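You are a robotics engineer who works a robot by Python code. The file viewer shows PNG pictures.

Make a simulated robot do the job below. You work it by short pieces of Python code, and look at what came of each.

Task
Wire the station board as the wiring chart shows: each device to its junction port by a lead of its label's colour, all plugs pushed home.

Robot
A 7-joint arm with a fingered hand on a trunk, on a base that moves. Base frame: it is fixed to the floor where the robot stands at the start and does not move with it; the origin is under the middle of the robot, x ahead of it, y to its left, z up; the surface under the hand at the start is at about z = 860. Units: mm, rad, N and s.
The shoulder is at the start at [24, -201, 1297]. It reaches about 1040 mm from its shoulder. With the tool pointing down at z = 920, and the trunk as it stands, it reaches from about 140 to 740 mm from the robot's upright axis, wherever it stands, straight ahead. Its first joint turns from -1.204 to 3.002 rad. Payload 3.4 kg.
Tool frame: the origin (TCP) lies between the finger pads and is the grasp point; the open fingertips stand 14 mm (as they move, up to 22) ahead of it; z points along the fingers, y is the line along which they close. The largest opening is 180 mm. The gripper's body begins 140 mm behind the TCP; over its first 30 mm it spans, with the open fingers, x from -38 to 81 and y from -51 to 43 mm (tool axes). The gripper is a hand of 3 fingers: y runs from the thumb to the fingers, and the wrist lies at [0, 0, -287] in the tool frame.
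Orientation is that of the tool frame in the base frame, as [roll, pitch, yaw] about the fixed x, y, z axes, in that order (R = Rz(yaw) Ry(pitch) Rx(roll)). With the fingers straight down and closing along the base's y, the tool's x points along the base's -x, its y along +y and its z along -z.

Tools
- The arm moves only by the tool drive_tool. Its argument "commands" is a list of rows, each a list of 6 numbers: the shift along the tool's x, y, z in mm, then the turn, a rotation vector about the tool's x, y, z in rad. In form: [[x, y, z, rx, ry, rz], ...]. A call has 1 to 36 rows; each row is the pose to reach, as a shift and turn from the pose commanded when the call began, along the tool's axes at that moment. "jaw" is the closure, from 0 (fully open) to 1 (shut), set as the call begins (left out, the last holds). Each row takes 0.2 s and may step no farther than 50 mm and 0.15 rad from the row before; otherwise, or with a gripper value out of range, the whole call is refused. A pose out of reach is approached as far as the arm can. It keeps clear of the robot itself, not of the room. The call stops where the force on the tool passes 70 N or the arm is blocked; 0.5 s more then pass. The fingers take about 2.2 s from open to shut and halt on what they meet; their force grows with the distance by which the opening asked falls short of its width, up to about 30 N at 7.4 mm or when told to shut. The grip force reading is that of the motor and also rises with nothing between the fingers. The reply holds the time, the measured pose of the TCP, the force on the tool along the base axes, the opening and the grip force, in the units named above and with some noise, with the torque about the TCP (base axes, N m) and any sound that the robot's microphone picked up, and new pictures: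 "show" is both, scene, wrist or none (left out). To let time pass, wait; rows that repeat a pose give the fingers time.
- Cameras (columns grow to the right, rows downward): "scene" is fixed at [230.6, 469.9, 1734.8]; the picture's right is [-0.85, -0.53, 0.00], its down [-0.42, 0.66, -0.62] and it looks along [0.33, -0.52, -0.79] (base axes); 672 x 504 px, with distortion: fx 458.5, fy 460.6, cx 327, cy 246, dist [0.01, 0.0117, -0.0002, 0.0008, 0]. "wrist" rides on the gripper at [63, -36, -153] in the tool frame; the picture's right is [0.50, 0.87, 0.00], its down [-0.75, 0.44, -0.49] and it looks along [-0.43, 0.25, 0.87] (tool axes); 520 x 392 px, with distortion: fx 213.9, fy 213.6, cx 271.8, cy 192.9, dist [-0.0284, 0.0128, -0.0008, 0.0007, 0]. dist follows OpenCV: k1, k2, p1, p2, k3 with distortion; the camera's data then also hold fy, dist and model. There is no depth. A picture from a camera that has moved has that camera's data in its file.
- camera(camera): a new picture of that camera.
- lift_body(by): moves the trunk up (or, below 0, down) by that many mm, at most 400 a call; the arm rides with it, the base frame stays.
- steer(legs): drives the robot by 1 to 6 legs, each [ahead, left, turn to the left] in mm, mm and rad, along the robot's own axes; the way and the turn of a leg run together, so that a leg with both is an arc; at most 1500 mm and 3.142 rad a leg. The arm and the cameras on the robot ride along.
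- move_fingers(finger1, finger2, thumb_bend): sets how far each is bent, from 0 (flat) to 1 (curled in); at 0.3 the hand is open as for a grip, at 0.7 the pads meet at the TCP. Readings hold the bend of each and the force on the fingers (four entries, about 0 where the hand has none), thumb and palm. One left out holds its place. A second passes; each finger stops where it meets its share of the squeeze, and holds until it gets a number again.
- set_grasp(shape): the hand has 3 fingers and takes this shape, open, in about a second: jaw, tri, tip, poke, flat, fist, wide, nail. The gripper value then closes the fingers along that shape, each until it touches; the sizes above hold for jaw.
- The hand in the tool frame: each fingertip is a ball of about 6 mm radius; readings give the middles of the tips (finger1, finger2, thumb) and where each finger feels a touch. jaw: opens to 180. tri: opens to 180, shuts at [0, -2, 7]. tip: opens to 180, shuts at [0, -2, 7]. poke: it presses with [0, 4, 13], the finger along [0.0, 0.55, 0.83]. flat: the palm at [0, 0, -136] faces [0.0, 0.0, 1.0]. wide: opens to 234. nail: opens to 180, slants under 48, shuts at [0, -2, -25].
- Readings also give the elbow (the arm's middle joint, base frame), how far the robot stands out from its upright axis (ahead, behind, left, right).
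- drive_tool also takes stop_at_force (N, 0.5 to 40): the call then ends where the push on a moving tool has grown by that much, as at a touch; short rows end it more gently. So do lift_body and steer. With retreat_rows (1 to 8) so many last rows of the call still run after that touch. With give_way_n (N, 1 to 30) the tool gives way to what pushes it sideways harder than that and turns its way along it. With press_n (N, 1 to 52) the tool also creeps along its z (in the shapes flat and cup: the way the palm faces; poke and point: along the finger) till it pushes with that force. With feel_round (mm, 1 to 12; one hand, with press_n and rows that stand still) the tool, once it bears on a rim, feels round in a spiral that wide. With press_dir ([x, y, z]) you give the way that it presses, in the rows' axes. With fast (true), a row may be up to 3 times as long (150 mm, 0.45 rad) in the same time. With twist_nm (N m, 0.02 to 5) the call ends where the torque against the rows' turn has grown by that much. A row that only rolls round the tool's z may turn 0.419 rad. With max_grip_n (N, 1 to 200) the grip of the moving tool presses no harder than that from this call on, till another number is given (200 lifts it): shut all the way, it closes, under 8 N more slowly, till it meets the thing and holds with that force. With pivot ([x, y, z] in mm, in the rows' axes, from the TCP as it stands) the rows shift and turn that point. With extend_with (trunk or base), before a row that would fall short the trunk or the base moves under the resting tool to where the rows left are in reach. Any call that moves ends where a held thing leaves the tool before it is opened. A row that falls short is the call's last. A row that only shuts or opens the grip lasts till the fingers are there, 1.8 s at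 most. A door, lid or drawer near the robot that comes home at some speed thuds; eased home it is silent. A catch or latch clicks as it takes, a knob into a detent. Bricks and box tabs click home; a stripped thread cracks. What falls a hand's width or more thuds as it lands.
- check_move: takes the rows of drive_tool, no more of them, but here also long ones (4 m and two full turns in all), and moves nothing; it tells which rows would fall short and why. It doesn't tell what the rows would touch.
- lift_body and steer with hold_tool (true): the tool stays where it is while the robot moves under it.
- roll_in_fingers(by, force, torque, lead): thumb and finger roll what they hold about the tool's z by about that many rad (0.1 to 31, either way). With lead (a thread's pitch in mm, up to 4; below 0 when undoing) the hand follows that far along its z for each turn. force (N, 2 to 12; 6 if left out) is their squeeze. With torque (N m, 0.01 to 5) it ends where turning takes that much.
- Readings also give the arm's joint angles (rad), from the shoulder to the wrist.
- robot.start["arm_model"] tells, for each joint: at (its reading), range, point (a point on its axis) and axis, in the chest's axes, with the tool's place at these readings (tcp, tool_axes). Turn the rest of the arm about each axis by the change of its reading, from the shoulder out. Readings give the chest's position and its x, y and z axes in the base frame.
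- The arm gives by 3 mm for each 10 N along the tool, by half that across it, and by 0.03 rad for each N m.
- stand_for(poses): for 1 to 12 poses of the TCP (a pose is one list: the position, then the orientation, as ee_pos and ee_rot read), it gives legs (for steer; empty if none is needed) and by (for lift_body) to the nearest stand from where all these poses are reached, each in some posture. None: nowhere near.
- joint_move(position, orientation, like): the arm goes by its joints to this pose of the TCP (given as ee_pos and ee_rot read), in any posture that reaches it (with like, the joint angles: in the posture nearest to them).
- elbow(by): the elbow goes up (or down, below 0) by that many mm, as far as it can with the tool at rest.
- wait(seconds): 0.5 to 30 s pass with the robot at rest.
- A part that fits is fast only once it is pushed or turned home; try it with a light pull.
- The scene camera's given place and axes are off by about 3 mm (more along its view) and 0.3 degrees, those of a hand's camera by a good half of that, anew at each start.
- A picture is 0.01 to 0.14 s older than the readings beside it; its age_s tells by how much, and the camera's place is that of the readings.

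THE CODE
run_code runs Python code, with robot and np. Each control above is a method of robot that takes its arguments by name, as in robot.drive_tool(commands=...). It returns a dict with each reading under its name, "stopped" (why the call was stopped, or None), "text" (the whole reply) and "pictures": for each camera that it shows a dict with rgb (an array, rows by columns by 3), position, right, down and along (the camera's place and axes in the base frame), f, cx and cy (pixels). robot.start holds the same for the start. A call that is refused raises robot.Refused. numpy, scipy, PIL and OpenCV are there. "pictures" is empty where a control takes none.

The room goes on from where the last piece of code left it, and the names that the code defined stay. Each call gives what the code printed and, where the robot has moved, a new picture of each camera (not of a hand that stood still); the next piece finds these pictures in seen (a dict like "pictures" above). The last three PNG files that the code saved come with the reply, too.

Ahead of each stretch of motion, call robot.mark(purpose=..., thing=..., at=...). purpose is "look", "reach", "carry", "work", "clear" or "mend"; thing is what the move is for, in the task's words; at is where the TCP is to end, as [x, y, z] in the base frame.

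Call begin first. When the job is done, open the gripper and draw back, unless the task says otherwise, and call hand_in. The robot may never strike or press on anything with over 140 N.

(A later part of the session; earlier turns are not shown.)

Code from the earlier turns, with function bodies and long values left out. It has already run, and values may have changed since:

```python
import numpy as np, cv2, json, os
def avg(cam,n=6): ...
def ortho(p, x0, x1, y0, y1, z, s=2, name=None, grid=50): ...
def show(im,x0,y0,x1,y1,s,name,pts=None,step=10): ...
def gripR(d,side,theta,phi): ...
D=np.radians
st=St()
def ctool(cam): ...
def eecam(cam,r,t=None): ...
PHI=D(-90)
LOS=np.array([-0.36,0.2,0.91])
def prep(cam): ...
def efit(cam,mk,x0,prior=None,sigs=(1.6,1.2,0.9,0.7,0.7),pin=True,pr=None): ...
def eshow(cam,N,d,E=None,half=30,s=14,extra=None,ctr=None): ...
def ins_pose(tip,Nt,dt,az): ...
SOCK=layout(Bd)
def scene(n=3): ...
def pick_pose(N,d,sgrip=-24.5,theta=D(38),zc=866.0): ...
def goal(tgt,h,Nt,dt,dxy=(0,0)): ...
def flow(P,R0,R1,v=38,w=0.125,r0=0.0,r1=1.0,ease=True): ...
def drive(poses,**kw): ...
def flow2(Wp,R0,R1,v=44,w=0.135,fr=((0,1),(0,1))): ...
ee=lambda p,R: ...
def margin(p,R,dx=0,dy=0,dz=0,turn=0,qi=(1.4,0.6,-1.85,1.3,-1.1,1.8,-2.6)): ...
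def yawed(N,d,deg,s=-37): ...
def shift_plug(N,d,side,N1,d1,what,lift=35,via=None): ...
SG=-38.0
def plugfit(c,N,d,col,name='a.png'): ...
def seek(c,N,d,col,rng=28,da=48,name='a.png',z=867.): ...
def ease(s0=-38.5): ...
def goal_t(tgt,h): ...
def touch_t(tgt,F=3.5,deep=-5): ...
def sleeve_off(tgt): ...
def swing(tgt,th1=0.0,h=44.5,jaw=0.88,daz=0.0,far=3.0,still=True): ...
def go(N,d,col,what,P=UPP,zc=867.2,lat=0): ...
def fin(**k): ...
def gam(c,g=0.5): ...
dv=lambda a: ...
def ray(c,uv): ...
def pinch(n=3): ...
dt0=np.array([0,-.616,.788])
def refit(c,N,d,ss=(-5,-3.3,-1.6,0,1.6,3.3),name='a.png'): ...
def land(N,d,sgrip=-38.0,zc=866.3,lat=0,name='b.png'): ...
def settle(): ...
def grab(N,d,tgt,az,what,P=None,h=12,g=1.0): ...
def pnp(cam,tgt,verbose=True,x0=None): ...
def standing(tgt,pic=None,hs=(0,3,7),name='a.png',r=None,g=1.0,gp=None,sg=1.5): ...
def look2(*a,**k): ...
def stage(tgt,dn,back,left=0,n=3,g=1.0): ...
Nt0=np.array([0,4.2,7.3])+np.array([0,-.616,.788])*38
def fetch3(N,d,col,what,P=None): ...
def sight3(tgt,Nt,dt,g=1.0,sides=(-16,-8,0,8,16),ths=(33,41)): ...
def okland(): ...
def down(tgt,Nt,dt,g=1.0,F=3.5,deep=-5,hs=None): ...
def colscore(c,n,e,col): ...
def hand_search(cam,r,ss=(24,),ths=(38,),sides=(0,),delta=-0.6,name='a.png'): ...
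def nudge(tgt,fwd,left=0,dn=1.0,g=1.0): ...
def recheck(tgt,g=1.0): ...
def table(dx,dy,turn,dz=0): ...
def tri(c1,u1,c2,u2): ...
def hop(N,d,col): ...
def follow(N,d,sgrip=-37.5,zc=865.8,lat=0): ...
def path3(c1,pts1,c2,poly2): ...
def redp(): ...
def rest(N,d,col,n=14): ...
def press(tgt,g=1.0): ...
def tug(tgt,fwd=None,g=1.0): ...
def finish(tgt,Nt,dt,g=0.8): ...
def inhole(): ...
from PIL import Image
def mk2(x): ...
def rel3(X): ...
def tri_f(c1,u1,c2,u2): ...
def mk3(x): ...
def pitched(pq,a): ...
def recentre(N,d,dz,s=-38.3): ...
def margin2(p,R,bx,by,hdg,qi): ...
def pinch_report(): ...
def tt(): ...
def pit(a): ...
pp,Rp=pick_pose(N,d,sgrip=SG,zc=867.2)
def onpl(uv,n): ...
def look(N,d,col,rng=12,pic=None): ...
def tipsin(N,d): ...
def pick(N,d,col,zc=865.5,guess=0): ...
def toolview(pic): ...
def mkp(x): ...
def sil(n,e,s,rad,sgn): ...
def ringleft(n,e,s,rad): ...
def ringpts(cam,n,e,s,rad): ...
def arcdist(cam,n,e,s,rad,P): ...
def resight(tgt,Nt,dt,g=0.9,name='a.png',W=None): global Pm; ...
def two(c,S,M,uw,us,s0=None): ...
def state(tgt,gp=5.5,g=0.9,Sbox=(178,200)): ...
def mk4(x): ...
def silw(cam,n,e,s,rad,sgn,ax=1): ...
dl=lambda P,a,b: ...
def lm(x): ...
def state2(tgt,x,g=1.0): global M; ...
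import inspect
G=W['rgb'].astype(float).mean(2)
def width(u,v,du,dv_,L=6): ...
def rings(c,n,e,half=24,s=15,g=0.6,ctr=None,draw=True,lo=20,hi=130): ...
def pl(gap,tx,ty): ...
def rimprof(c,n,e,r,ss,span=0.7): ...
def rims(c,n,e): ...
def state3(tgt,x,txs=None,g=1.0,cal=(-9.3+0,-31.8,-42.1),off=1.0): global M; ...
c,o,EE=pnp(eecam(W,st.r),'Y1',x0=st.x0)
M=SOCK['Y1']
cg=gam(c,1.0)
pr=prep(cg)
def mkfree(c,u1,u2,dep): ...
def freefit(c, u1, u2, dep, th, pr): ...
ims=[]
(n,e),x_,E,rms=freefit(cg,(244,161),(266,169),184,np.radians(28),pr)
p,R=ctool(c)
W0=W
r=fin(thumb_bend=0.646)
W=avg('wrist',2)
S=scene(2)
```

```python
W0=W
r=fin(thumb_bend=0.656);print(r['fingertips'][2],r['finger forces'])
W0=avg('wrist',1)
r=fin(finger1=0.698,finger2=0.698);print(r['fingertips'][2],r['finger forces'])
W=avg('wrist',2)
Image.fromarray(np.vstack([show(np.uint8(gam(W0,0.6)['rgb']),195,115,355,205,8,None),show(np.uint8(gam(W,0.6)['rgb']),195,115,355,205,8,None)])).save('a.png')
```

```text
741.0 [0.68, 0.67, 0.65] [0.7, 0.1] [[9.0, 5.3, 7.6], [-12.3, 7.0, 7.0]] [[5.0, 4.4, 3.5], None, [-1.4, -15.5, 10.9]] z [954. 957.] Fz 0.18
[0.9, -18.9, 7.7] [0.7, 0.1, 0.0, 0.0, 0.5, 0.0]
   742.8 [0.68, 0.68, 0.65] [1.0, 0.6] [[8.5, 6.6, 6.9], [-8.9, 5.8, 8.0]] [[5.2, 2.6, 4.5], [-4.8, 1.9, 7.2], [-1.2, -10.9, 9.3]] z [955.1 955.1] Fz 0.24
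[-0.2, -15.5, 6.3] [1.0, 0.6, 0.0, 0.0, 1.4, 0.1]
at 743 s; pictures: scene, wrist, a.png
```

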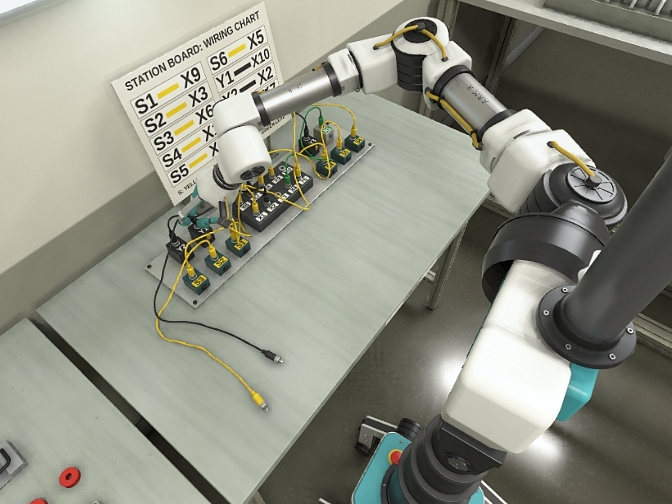

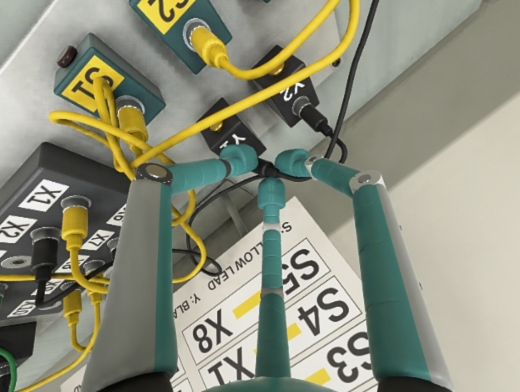

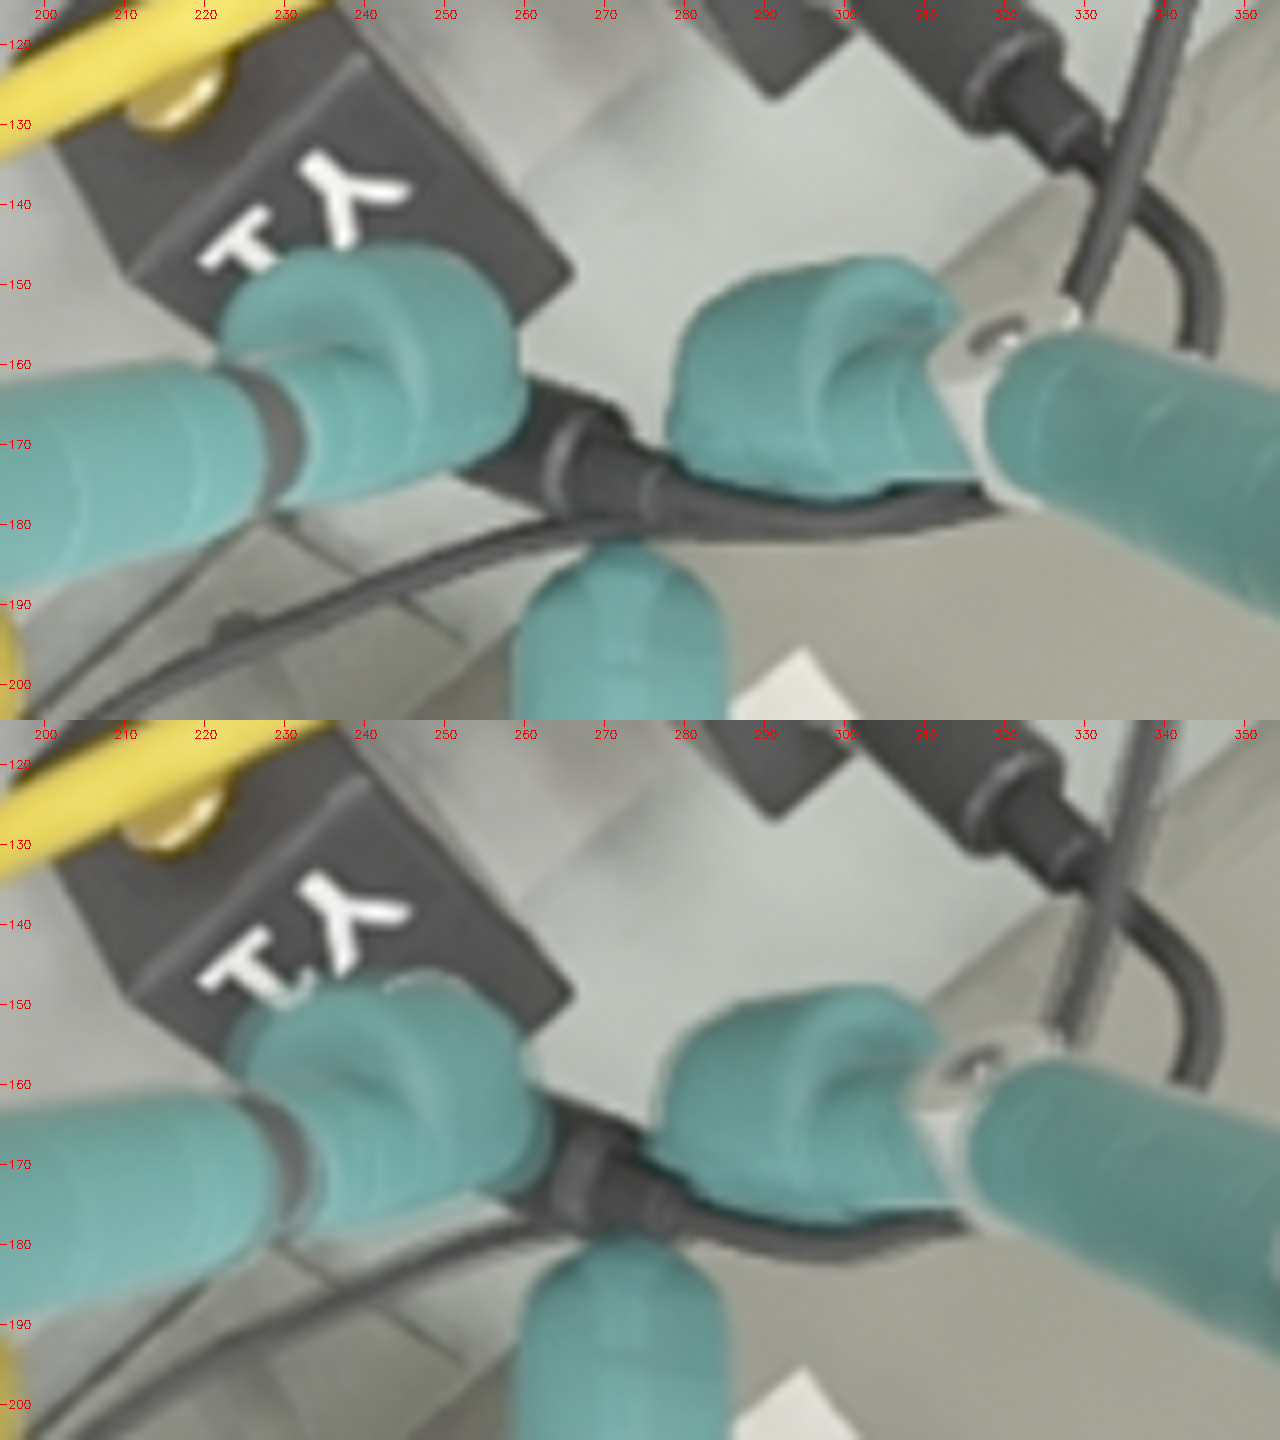

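```python
p0,R0=st.p.copy(),st.R.copy();sh=np.array([-12,2.,2.])
robot.mark(purpose='mend',thing='regrip the black plug over Y1',at=[float(v) for v in p0+sh])
r=drive([(p0+sh*[0.25,0.25,0.7],R0),(p0+sh*[0.7,0.7,1],R0),(p0+sh,R0)],show='wrist');print(r['time'],r['ee_pos'],r['force'],r['finger forces'],r['fingertips'],r.get('touch'))
W0=r['pictures']['wrist']
def fu(v): v=np.array(v);return np.array([v[0],0.8*v[1]+0.6*v[2],0.6*v[1]-0.8*v[2]]).round(1)
def tch(r):
    for k in range(3):
        t=(r.get('touch') or [None]*3)[k];print('   ',['f1','f2','th'][k],fu(r['fingertips'][k]),'dir',fu(np.array(t)-r['fingertips'][k]) if t else None,r['finger forces'][[0,1,4][k]])
tch(r)
W=avg('wrist',2);S=scene(2)
Image.fromarray(show(np.uint8(gam(W,0.6)['rgb']),195,115,355,205,8,None)).save('a.png')
Image.fromarray(show(np.uint8(gam(S,0.7)['rgb']),165,195,225,245,18,None)).save('b.png')
```

```text
744.8 [850.7, 43.8, 959.5] [0.2, 0.9, 0.2] [0.0, 1.6, 0.0, 0.0, 1.3, 0.0] [[5.2, 5.1, 7.9], [-5.6, 3.6, 5.9], [0.2, -19.1, 8.5]] [None, [-1.8, 1.1, 8.4], [-0.3, -14.7, 11.2]]
    f1 [ 5.2  8.8 -3.3] dir None 0.0
    f2 [-5.6  6.4 -2.6] dir [ 3.8 -0.5 -3.5] 1.6
    th [  0.2 -10.2 -18.3] dir [-0.5  5.1  0.5] 1.3
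at 746 s; pictures: scene, wrist, a.png, b.png
```

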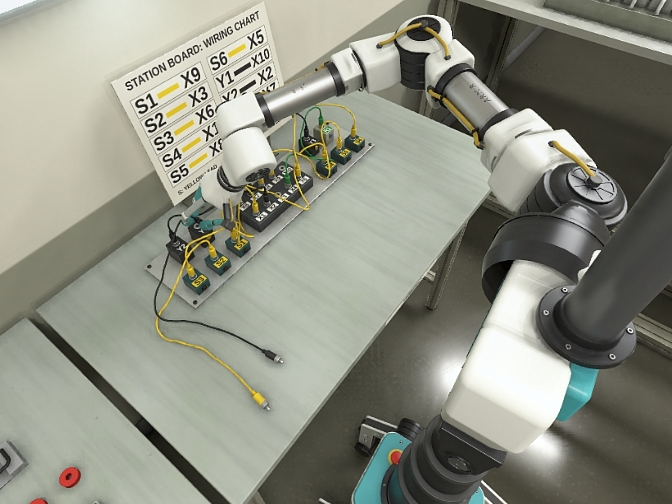

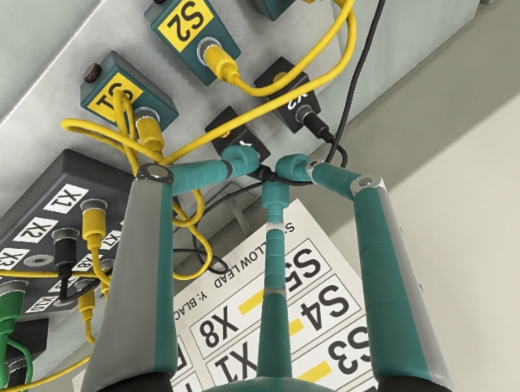

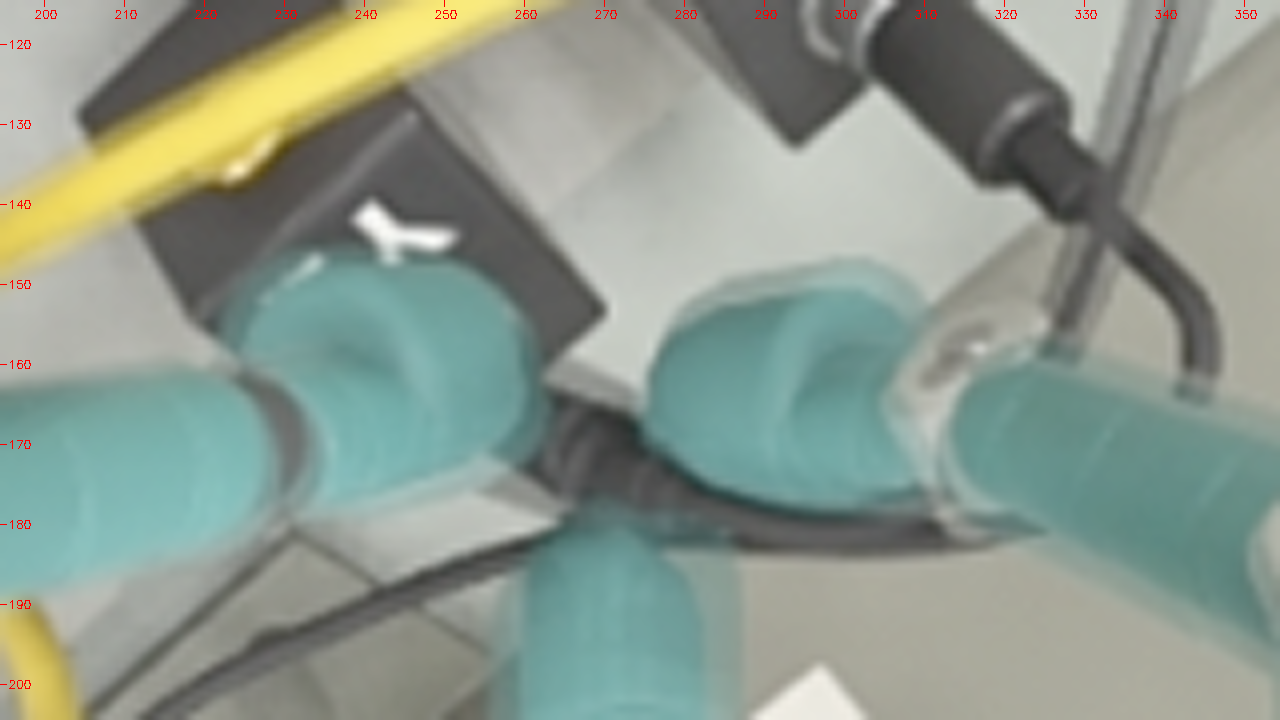

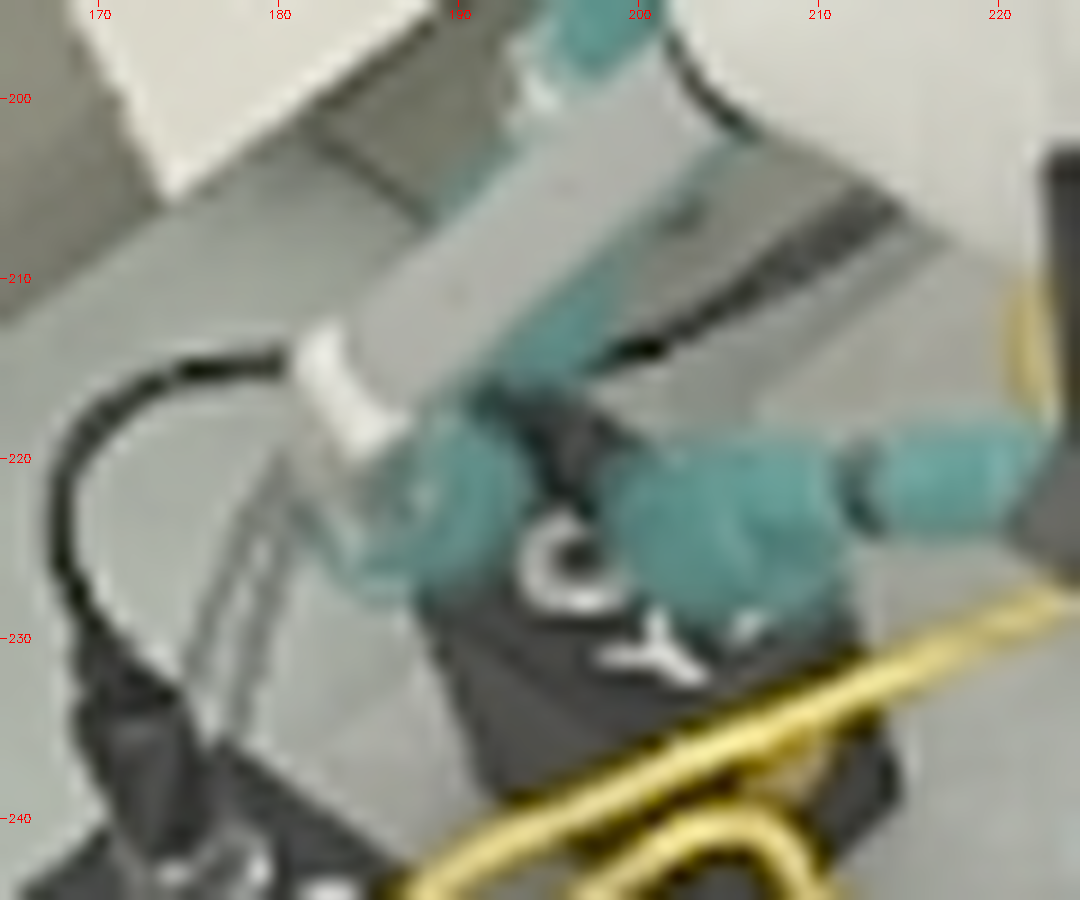

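```python
ims=[robot.camera(camera='wrist')['pictures']['wrist'] for k in range(4)]
t=[show(np.uint8(gam(w,0.6)['rgb']),215,135,335,200,6,None) for w in ims]
Image.fromarray(np.vstack([np.hstack(t[:2]),np.hstack(t[2:])])).save('a.png')
```

```text
at 749 s; pictures: a.png
```

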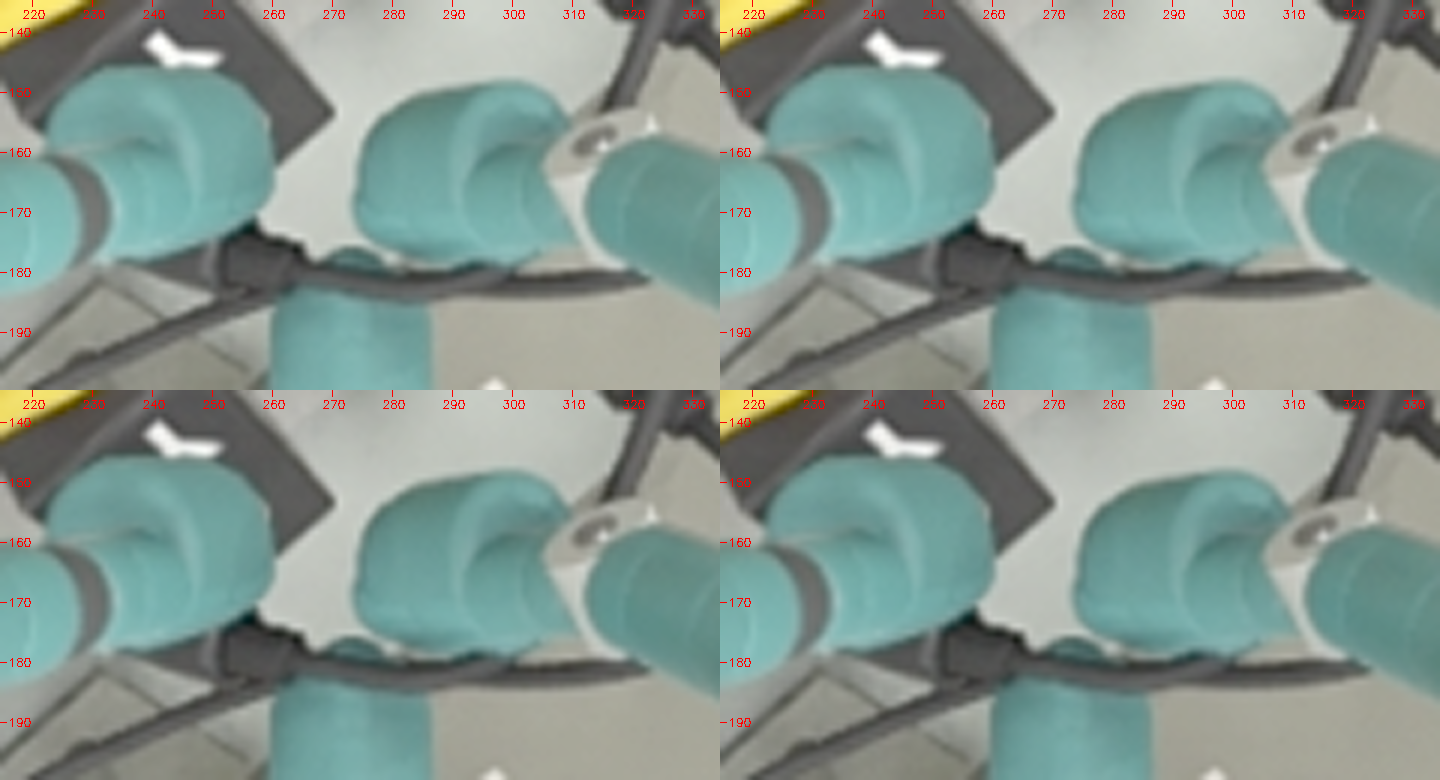

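```python
W=avg('wrist',3);S=scene(3)
Image.fromarray(show(np.uint8(gam(W,0.6)['rgb']),170,110,360,220,7,None)).save('a.png')
Image.fromarray(show(np.uint8(gam(S,0.7)['rgb']),150,185,260,290,11,None)).save('b.png')
Image.fromarray(S['rgb']).resize((1344,1008),Image.LANCZOS).save('c.png')
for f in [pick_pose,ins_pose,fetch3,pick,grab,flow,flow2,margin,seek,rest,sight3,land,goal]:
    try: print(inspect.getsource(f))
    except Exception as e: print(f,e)
```

```text
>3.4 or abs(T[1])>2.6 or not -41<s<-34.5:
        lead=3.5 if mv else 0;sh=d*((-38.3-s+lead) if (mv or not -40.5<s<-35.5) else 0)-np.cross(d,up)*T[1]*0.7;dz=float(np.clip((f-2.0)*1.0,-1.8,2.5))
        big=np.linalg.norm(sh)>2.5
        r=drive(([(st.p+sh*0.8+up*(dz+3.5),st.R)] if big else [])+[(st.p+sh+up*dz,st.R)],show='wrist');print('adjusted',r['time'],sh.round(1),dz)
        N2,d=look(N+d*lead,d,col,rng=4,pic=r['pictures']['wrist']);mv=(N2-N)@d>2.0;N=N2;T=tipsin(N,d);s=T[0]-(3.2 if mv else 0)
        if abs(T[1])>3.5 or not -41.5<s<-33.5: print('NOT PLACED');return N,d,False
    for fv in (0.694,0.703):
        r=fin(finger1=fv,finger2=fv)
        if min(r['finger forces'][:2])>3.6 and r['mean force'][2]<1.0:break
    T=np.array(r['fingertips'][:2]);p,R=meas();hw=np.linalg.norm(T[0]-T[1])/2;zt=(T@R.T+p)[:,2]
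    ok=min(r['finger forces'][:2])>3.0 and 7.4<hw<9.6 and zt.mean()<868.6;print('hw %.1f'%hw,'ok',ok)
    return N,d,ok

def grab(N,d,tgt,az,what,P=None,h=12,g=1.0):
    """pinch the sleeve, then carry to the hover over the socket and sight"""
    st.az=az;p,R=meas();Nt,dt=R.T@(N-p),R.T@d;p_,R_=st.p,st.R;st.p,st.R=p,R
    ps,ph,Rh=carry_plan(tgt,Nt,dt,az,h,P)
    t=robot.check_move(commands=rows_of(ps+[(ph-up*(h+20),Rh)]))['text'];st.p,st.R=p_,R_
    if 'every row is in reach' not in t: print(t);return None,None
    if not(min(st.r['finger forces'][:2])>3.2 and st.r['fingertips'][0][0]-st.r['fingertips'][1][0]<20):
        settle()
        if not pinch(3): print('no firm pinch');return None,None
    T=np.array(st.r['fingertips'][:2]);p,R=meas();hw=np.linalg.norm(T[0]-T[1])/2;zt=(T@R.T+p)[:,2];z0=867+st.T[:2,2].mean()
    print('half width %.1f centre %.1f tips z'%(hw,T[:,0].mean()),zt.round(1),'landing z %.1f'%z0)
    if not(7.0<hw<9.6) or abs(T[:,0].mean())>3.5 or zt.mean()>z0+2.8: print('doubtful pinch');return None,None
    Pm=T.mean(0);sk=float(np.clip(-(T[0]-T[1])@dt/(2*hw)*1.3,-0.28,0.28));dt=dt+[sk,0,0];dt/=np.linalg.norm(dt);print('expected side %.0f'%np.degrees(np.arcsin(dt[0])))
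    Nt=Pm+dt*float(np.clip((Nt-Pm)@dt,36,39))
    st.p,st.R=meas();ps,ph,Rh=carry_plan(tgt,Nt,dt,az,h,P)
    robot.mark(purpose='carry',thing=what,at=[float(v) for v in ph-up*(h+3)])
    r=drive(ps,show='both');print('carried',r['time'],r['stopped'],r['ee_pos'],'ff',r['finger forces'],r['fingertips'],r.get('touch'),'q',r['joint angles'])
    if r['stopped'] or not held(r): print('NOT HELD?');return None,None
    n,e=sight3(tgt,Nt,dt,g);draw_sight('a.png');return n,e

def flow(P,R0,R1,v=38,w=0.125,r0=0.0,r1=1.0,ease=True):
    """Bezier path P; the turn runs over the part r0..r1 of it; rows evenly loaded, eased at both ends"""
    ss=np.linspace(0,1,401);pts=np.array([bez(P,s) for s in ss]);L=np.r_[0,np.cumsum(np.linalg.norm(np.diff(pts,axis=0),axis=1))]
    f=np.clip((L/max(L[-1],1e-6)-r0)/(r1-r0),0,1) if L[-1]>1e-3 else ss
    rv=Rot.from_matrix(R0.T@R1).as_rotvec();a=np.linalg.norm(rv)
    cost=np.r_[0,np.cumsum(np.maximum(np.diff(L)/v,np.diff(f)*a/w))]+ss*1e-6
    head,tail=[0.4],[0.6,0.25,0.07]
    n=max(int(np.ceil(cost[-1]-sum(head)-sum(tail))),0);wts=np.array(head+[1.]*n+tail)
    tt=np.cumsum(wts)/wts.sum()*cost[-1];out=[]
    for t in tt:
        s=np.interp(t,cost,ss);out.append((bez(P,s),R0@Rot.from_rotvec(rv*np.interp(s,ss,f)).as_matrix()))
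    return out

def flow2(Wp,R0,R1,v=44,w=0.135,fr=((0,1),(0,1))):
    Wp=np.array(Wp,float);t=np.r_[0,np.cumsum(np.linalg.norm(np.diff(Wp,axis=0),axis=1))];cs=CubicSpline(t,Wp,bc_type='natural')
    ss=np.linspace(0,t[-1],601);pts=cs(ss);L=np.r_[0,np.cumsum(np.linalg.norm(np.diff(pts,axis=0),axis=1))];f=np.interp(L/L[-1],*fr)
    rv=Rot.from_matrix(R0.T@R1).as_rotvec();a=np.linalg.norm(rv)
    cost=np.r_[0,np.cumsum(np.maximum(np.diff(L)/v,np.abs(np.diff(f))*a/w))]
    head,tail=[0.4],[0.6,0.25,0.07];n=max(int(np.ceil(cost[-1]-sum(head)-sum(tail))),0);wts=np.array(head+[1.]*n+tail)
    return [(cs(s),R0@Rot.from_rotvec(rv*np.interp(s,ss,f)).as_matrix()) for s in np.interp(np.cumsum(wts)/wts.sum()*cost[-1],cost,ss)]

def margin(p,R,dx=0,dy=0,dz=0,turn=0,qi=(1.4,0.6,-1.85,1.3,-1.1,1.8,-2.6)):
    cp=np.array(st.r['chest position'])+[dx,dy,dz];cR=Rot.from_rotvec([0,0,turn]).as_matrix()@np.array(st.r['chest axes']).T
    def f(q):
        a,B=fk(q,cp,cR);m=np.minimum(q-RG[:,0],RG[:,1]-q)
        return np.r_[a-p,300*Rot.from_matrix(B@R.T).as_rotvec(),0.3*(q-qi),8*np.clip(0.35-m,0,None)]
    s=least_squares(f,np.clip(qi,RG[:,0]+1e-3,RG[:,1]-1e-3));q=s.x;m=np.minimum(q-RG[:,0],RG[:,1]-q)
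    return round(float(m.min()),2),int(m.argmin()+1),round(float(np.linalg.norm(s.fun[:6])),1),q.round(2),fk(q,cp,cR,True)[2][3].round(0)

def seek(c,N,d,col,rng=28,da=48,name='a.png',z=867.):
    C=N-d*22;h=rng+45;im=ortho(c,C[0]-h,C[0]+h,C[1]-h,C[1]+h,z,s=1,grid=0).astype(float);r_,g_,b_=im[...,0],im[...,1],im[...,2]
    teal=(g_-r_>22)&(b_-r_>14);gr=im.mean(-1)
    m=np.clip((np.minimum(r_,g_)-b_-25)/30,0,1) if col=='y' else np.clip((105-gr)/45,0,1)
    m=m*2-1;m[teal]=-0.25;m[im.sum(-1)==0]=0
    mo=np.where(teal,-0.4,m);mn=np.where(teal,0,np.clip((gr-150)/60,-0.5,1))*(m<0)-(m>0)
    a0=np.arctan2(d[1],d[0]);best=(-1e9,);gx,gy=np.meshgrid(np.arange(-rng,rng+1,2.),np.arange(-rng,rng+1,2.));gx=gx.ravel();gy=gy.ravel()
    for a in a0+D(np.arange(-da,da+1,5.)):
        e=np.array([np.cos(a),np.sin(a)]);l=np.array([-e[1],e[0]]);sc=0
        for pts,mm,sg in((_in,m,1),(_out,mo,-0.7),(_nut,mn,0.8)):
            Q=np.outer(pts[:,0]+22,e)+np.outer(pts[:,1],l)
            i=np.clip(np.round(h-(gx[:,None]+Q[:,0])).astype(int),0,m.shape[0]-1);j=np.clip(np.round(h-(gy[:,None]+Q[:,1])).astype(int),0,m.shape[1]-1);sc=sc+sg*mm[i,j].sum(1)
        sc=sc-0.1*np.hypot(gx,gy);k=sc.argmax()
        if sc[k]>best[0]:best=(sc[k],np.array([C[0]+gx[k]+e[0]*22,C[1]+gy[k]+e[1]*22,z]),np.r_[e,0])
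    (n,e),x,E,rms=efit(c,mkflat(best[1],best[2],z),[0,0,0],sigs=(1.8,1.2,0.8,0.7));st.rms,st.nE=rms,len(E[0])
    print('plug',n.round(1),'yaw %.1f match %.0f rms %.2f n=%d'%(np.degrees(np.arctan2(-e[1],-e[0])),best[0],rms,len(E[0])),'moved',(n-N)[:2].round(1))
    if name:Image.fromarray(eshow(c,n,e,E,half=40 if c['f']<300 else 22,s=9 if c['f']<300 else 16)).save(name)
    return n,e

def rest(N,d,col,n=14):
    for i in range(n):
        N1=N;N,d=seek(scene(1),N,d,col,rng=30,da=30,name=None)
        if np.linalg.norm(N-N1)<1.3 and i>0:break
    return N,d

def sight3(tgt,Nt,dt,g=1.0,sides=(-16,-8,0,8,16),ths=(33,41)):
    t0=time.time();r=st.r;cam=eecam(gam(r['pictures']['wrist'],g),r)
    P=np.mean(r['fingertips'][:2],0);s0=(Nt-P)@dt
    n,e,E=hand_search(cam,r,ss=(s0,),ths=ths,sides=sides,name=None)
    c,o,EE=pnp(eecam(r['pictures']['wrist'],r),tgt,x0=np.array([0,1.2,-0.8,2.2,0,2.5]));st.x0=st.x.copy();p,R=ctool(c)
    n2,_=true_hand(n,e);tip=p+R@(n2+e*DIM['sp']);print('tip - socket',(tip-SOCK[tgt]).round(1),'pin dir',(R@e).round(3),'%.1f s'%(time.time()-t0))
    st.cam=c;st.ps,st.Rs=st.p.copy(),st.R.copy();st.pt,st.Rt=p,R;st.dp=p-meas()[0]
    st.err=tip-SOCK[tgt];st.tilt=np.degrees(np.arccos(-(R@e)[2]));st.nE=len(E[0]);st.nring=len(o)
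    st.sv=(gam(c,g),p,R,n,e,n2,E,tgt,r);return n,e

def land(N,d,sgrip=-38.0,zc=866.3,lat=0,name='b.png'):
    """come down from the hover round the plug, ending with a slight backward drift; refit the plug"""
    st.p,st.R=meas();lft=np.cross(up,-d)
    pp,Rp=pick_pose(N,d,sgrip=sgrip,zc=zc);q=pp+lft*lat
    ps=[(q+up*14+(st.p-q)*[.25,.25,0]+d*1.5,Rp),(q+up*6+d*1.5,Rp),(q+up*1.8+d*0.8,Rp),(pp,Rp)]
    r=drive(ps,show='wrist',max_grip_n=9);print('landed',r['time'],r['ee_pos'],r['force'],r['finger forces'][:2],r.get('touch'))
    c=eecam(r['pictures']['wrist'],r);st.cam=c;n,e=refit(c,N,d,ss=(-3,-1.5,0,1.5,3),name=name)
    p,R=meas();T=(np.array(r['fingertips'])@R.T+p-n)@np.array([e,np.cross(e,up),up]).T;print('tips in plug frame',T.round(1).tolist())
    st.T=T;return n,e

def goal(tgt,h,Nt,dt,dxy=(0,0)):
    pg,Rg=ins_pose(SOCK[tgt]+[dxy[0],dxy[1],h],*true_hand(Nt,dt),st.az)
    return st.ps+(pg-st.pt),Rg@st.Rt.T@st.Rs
at 749 s; pictures: a.png, b.png, c.png
```

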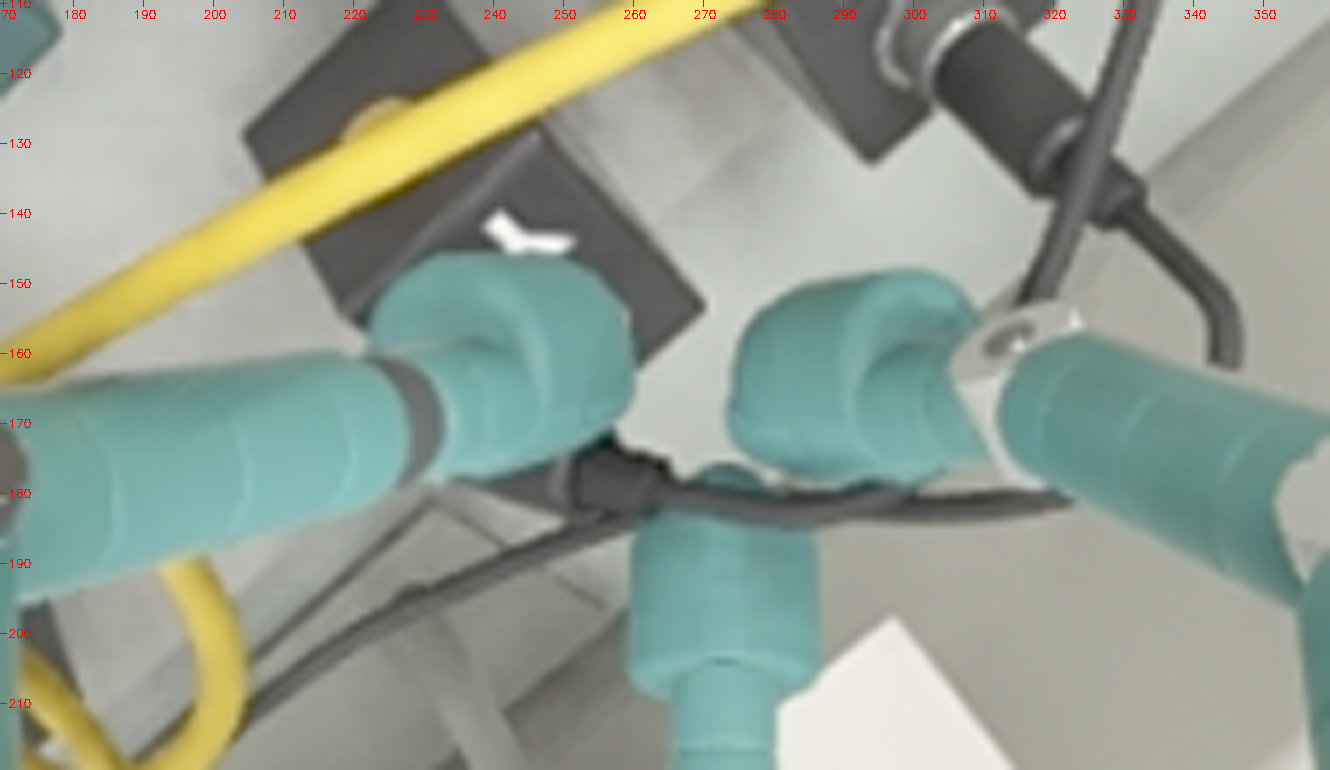

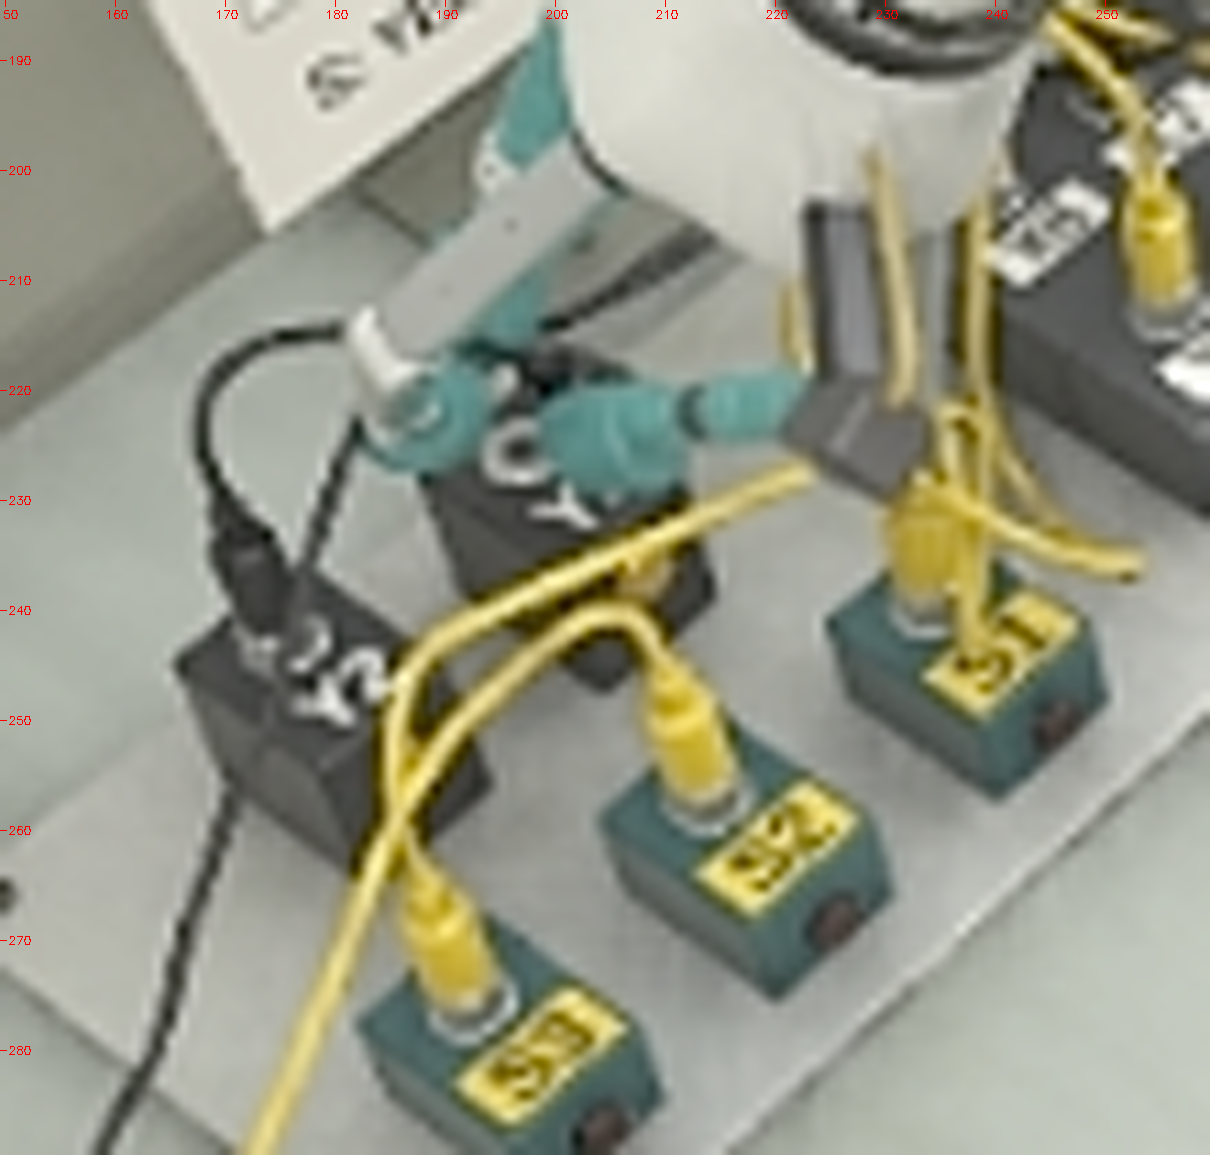

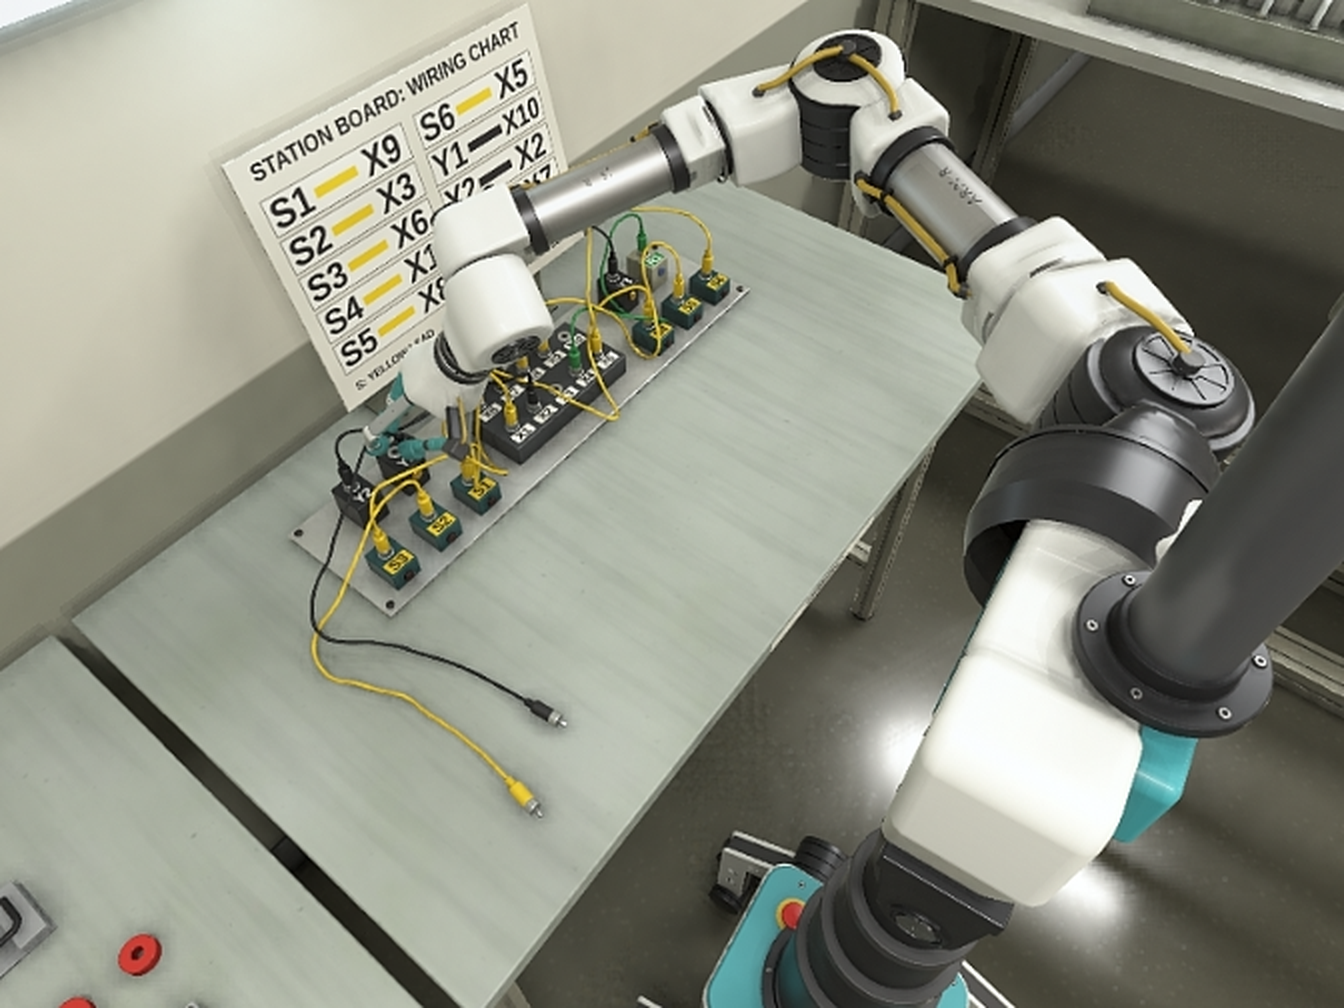

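```python
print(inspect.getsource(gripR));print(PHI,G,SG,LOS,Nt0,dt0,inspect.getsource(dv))
for x,y in ((500,100),(540,80),(580,60),(620,60),(560,0),(600,-50)):
  for yaw in (-25,0,25):
    pp,Rp=pick_pose(np.array([x,y,867.]),dv(yaw),sgrip=-38.6,zc=865.5);print(x,y,yaw,margin(pp,Rp)[:3],end=' | ')
  print()
print(Rp.round(2))
for az in (-50,-40,-30,-20,-11,0,10,20,30):
    p,R=ins_pose(SOCK['Y1'],Nt0,dt0,D(az));print('Y1',az,margin(p,R))
for az in (0,10,24,35):
    p,R=ins_pose(SOCK['X10'],Nt0,dt0,D(az));print('X10',az,margin(p,R))
S=scene(3);Image.fromarray(ortho(S,400,950,-100,420,866,s=2)).save('a.png')
```

```text
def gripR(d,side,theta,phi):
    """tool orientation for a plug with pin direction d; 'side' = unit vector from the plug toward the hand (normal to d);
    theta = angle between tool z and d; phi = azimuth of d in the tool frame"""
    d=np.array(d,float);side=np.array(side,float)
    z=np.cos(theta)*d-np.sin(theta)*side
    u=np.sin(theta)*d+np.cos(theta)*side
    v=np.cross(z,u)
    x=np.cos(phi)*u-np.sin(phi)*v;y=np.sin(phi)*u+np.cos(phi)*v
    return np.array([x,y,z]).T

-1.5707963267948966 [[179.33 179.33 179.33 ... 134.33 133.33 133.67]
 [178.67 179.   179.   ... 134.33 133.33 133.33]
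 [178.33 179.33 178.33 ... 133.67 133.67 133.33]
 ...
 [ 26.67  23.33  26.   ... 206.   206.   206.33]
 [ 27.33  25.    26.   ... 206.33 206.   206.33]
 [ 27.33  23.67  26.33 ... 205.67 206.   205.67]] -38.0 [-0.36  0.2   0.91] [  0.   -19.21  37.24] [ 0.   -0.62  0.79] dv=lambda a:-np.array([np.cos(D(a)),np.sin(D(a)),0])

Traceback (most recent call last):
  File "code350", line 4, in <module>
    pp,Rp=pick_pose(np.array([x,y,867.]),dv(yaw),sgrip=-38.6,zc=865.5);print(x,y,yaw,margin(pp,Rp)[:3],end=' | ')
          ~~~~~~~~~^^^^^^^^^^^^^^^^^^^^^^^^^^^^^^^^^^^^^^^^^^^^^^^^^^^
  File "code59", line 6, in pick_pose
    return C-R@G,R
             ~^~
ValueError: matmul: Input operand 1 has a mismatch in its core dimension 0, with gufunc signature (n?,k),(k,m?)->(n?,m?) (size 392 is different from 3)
at 749 s; pictures: none, as the robot has not moved
```

```python
import linecache,re,types
keys=sorted([k for k in linecache.cache if re.fullmatch(r'code\d+',k)],key=lambda k:int(k[4:]));print(len(keys),keys[:3],keys[-3:])
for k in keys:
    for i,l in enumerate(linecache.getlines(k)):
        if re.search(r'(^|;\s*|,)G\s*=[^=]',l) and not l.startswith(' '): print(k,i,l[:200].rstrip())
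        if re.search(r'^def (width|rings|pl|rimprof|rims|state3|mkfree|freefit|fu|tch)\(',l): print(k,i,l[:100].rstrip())
# globals that helper functions rely on and that are not functions or modules
used={}
def names(co):
    s=set(co.co_names)
    for q in co.co_consts:
        if isinstance(q,types.CodeType): s|=names(q)
    return s
for k,v in list(globals().items()):
    if isinstance(v,types.FunctionType) and v.__code__.co_filename.startswith('code'):
        for n_ in names(v.__code__):
            if n_ in globals() and not isinstance(globals()[n_],(types.FunctionType,types.ModuleType,type)): used.setdefault(n_,[]).append(k)
print({k:v[:5] for k,v in used.items()})
```

```text
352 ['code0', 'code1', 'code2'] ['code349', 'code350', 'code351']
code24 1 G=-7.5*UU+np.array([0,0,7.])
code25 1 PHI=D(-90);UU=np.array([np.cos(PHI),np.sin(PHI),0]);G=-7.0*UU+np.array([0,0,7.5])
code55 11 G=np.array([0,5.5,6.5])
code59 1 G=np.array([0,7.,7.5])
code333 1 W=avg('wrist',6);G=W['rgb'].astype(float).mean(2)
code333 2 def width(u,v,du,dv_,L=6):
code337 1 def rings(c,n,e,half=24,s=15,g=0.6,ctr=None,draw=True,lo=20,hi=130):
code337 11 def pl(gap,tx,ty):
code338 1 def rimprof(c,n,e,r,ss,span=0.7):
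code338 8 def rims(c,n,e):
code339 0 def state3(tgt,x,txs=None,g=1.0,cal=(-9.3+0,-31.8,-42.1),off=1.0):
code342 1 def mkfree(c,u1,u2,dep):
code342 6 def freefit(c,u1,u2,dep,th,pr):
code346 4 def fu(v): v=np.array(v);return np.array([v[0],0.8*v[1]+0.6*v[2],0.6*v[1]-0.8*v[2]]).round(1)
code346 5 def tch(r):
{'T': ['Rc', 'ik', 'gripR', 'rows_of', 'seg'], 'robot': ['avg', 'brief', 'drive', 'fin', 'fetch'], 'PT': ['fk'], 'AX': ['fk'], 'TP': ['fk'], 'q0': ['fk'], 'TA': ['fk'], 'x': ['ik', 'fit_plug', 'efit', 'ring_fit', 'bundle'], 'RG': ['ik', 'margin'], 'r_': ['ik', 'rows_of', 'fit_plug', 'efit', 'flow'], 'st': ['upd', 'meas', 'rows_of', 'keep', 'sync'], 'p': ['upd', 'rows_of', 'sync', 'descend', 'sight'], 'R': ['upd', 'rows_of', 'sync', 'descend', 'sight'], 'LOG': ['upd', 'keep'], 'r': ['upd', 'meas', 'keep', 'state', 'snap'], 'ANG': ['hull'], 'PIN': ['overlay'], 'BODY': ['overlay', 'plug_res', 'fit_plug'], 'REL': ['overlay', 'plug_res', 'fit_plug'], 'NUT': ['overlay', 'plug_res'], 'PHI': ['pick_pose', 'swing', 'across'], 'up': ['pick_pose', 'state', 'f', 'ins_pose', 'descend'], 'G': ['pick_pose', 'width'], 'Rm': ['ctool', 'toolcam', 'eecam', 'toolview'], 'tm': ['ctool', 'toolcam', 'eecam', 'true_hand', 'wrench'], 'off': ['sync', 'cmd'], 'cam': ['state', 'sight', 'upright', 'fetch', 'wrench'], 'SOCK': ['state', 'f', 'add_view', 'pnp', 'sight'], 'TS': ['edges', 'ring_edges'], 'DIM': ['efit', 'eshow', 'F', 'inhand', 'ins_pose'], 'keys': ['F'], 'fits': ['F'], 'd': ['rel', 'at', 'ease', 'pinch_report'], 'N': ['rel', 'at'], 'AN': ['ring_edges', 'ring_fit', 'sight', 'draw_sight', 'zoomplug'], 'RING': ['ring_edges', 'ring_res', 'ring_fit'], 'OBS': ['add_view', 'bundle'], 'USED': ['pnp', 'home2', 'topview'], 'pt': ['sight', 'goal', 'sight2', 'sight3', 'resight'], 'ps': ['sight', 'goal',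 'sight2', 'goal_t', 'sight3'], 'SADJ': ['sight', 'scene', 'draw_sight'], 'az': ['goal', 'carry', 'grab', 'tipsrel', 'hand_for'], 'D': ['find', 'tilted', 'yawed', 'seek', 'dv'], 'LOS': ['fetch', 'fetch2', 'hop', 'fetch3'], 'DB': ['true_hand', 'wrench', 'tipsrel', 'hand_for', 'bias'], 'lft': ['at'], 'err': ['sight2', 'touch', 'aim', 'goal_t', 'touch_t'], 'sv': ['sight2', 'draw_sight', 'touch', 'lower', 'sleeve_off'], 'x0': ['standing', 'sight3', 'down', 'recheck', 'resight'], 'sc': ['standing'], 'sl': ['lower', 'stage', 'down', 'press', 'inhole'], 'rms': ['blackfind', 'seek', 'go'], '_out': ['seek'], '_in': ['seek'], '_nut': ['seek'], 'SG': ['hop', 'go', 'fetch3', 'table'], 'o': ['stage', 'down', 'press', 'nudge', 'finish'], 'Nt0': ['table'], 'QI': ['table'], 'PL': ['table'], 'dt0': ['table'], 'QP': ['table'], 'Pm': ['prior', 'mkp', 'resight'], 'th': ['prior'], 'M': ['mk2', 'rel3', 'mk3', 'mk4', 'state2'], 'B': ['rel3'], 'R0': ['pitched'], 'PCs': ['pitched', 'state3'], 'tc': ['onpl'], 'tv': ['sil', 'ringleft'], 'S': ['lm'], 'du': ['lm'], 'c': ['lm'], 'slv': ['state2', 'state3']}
at 749 s; pictures: none, as the robot has not moved
```

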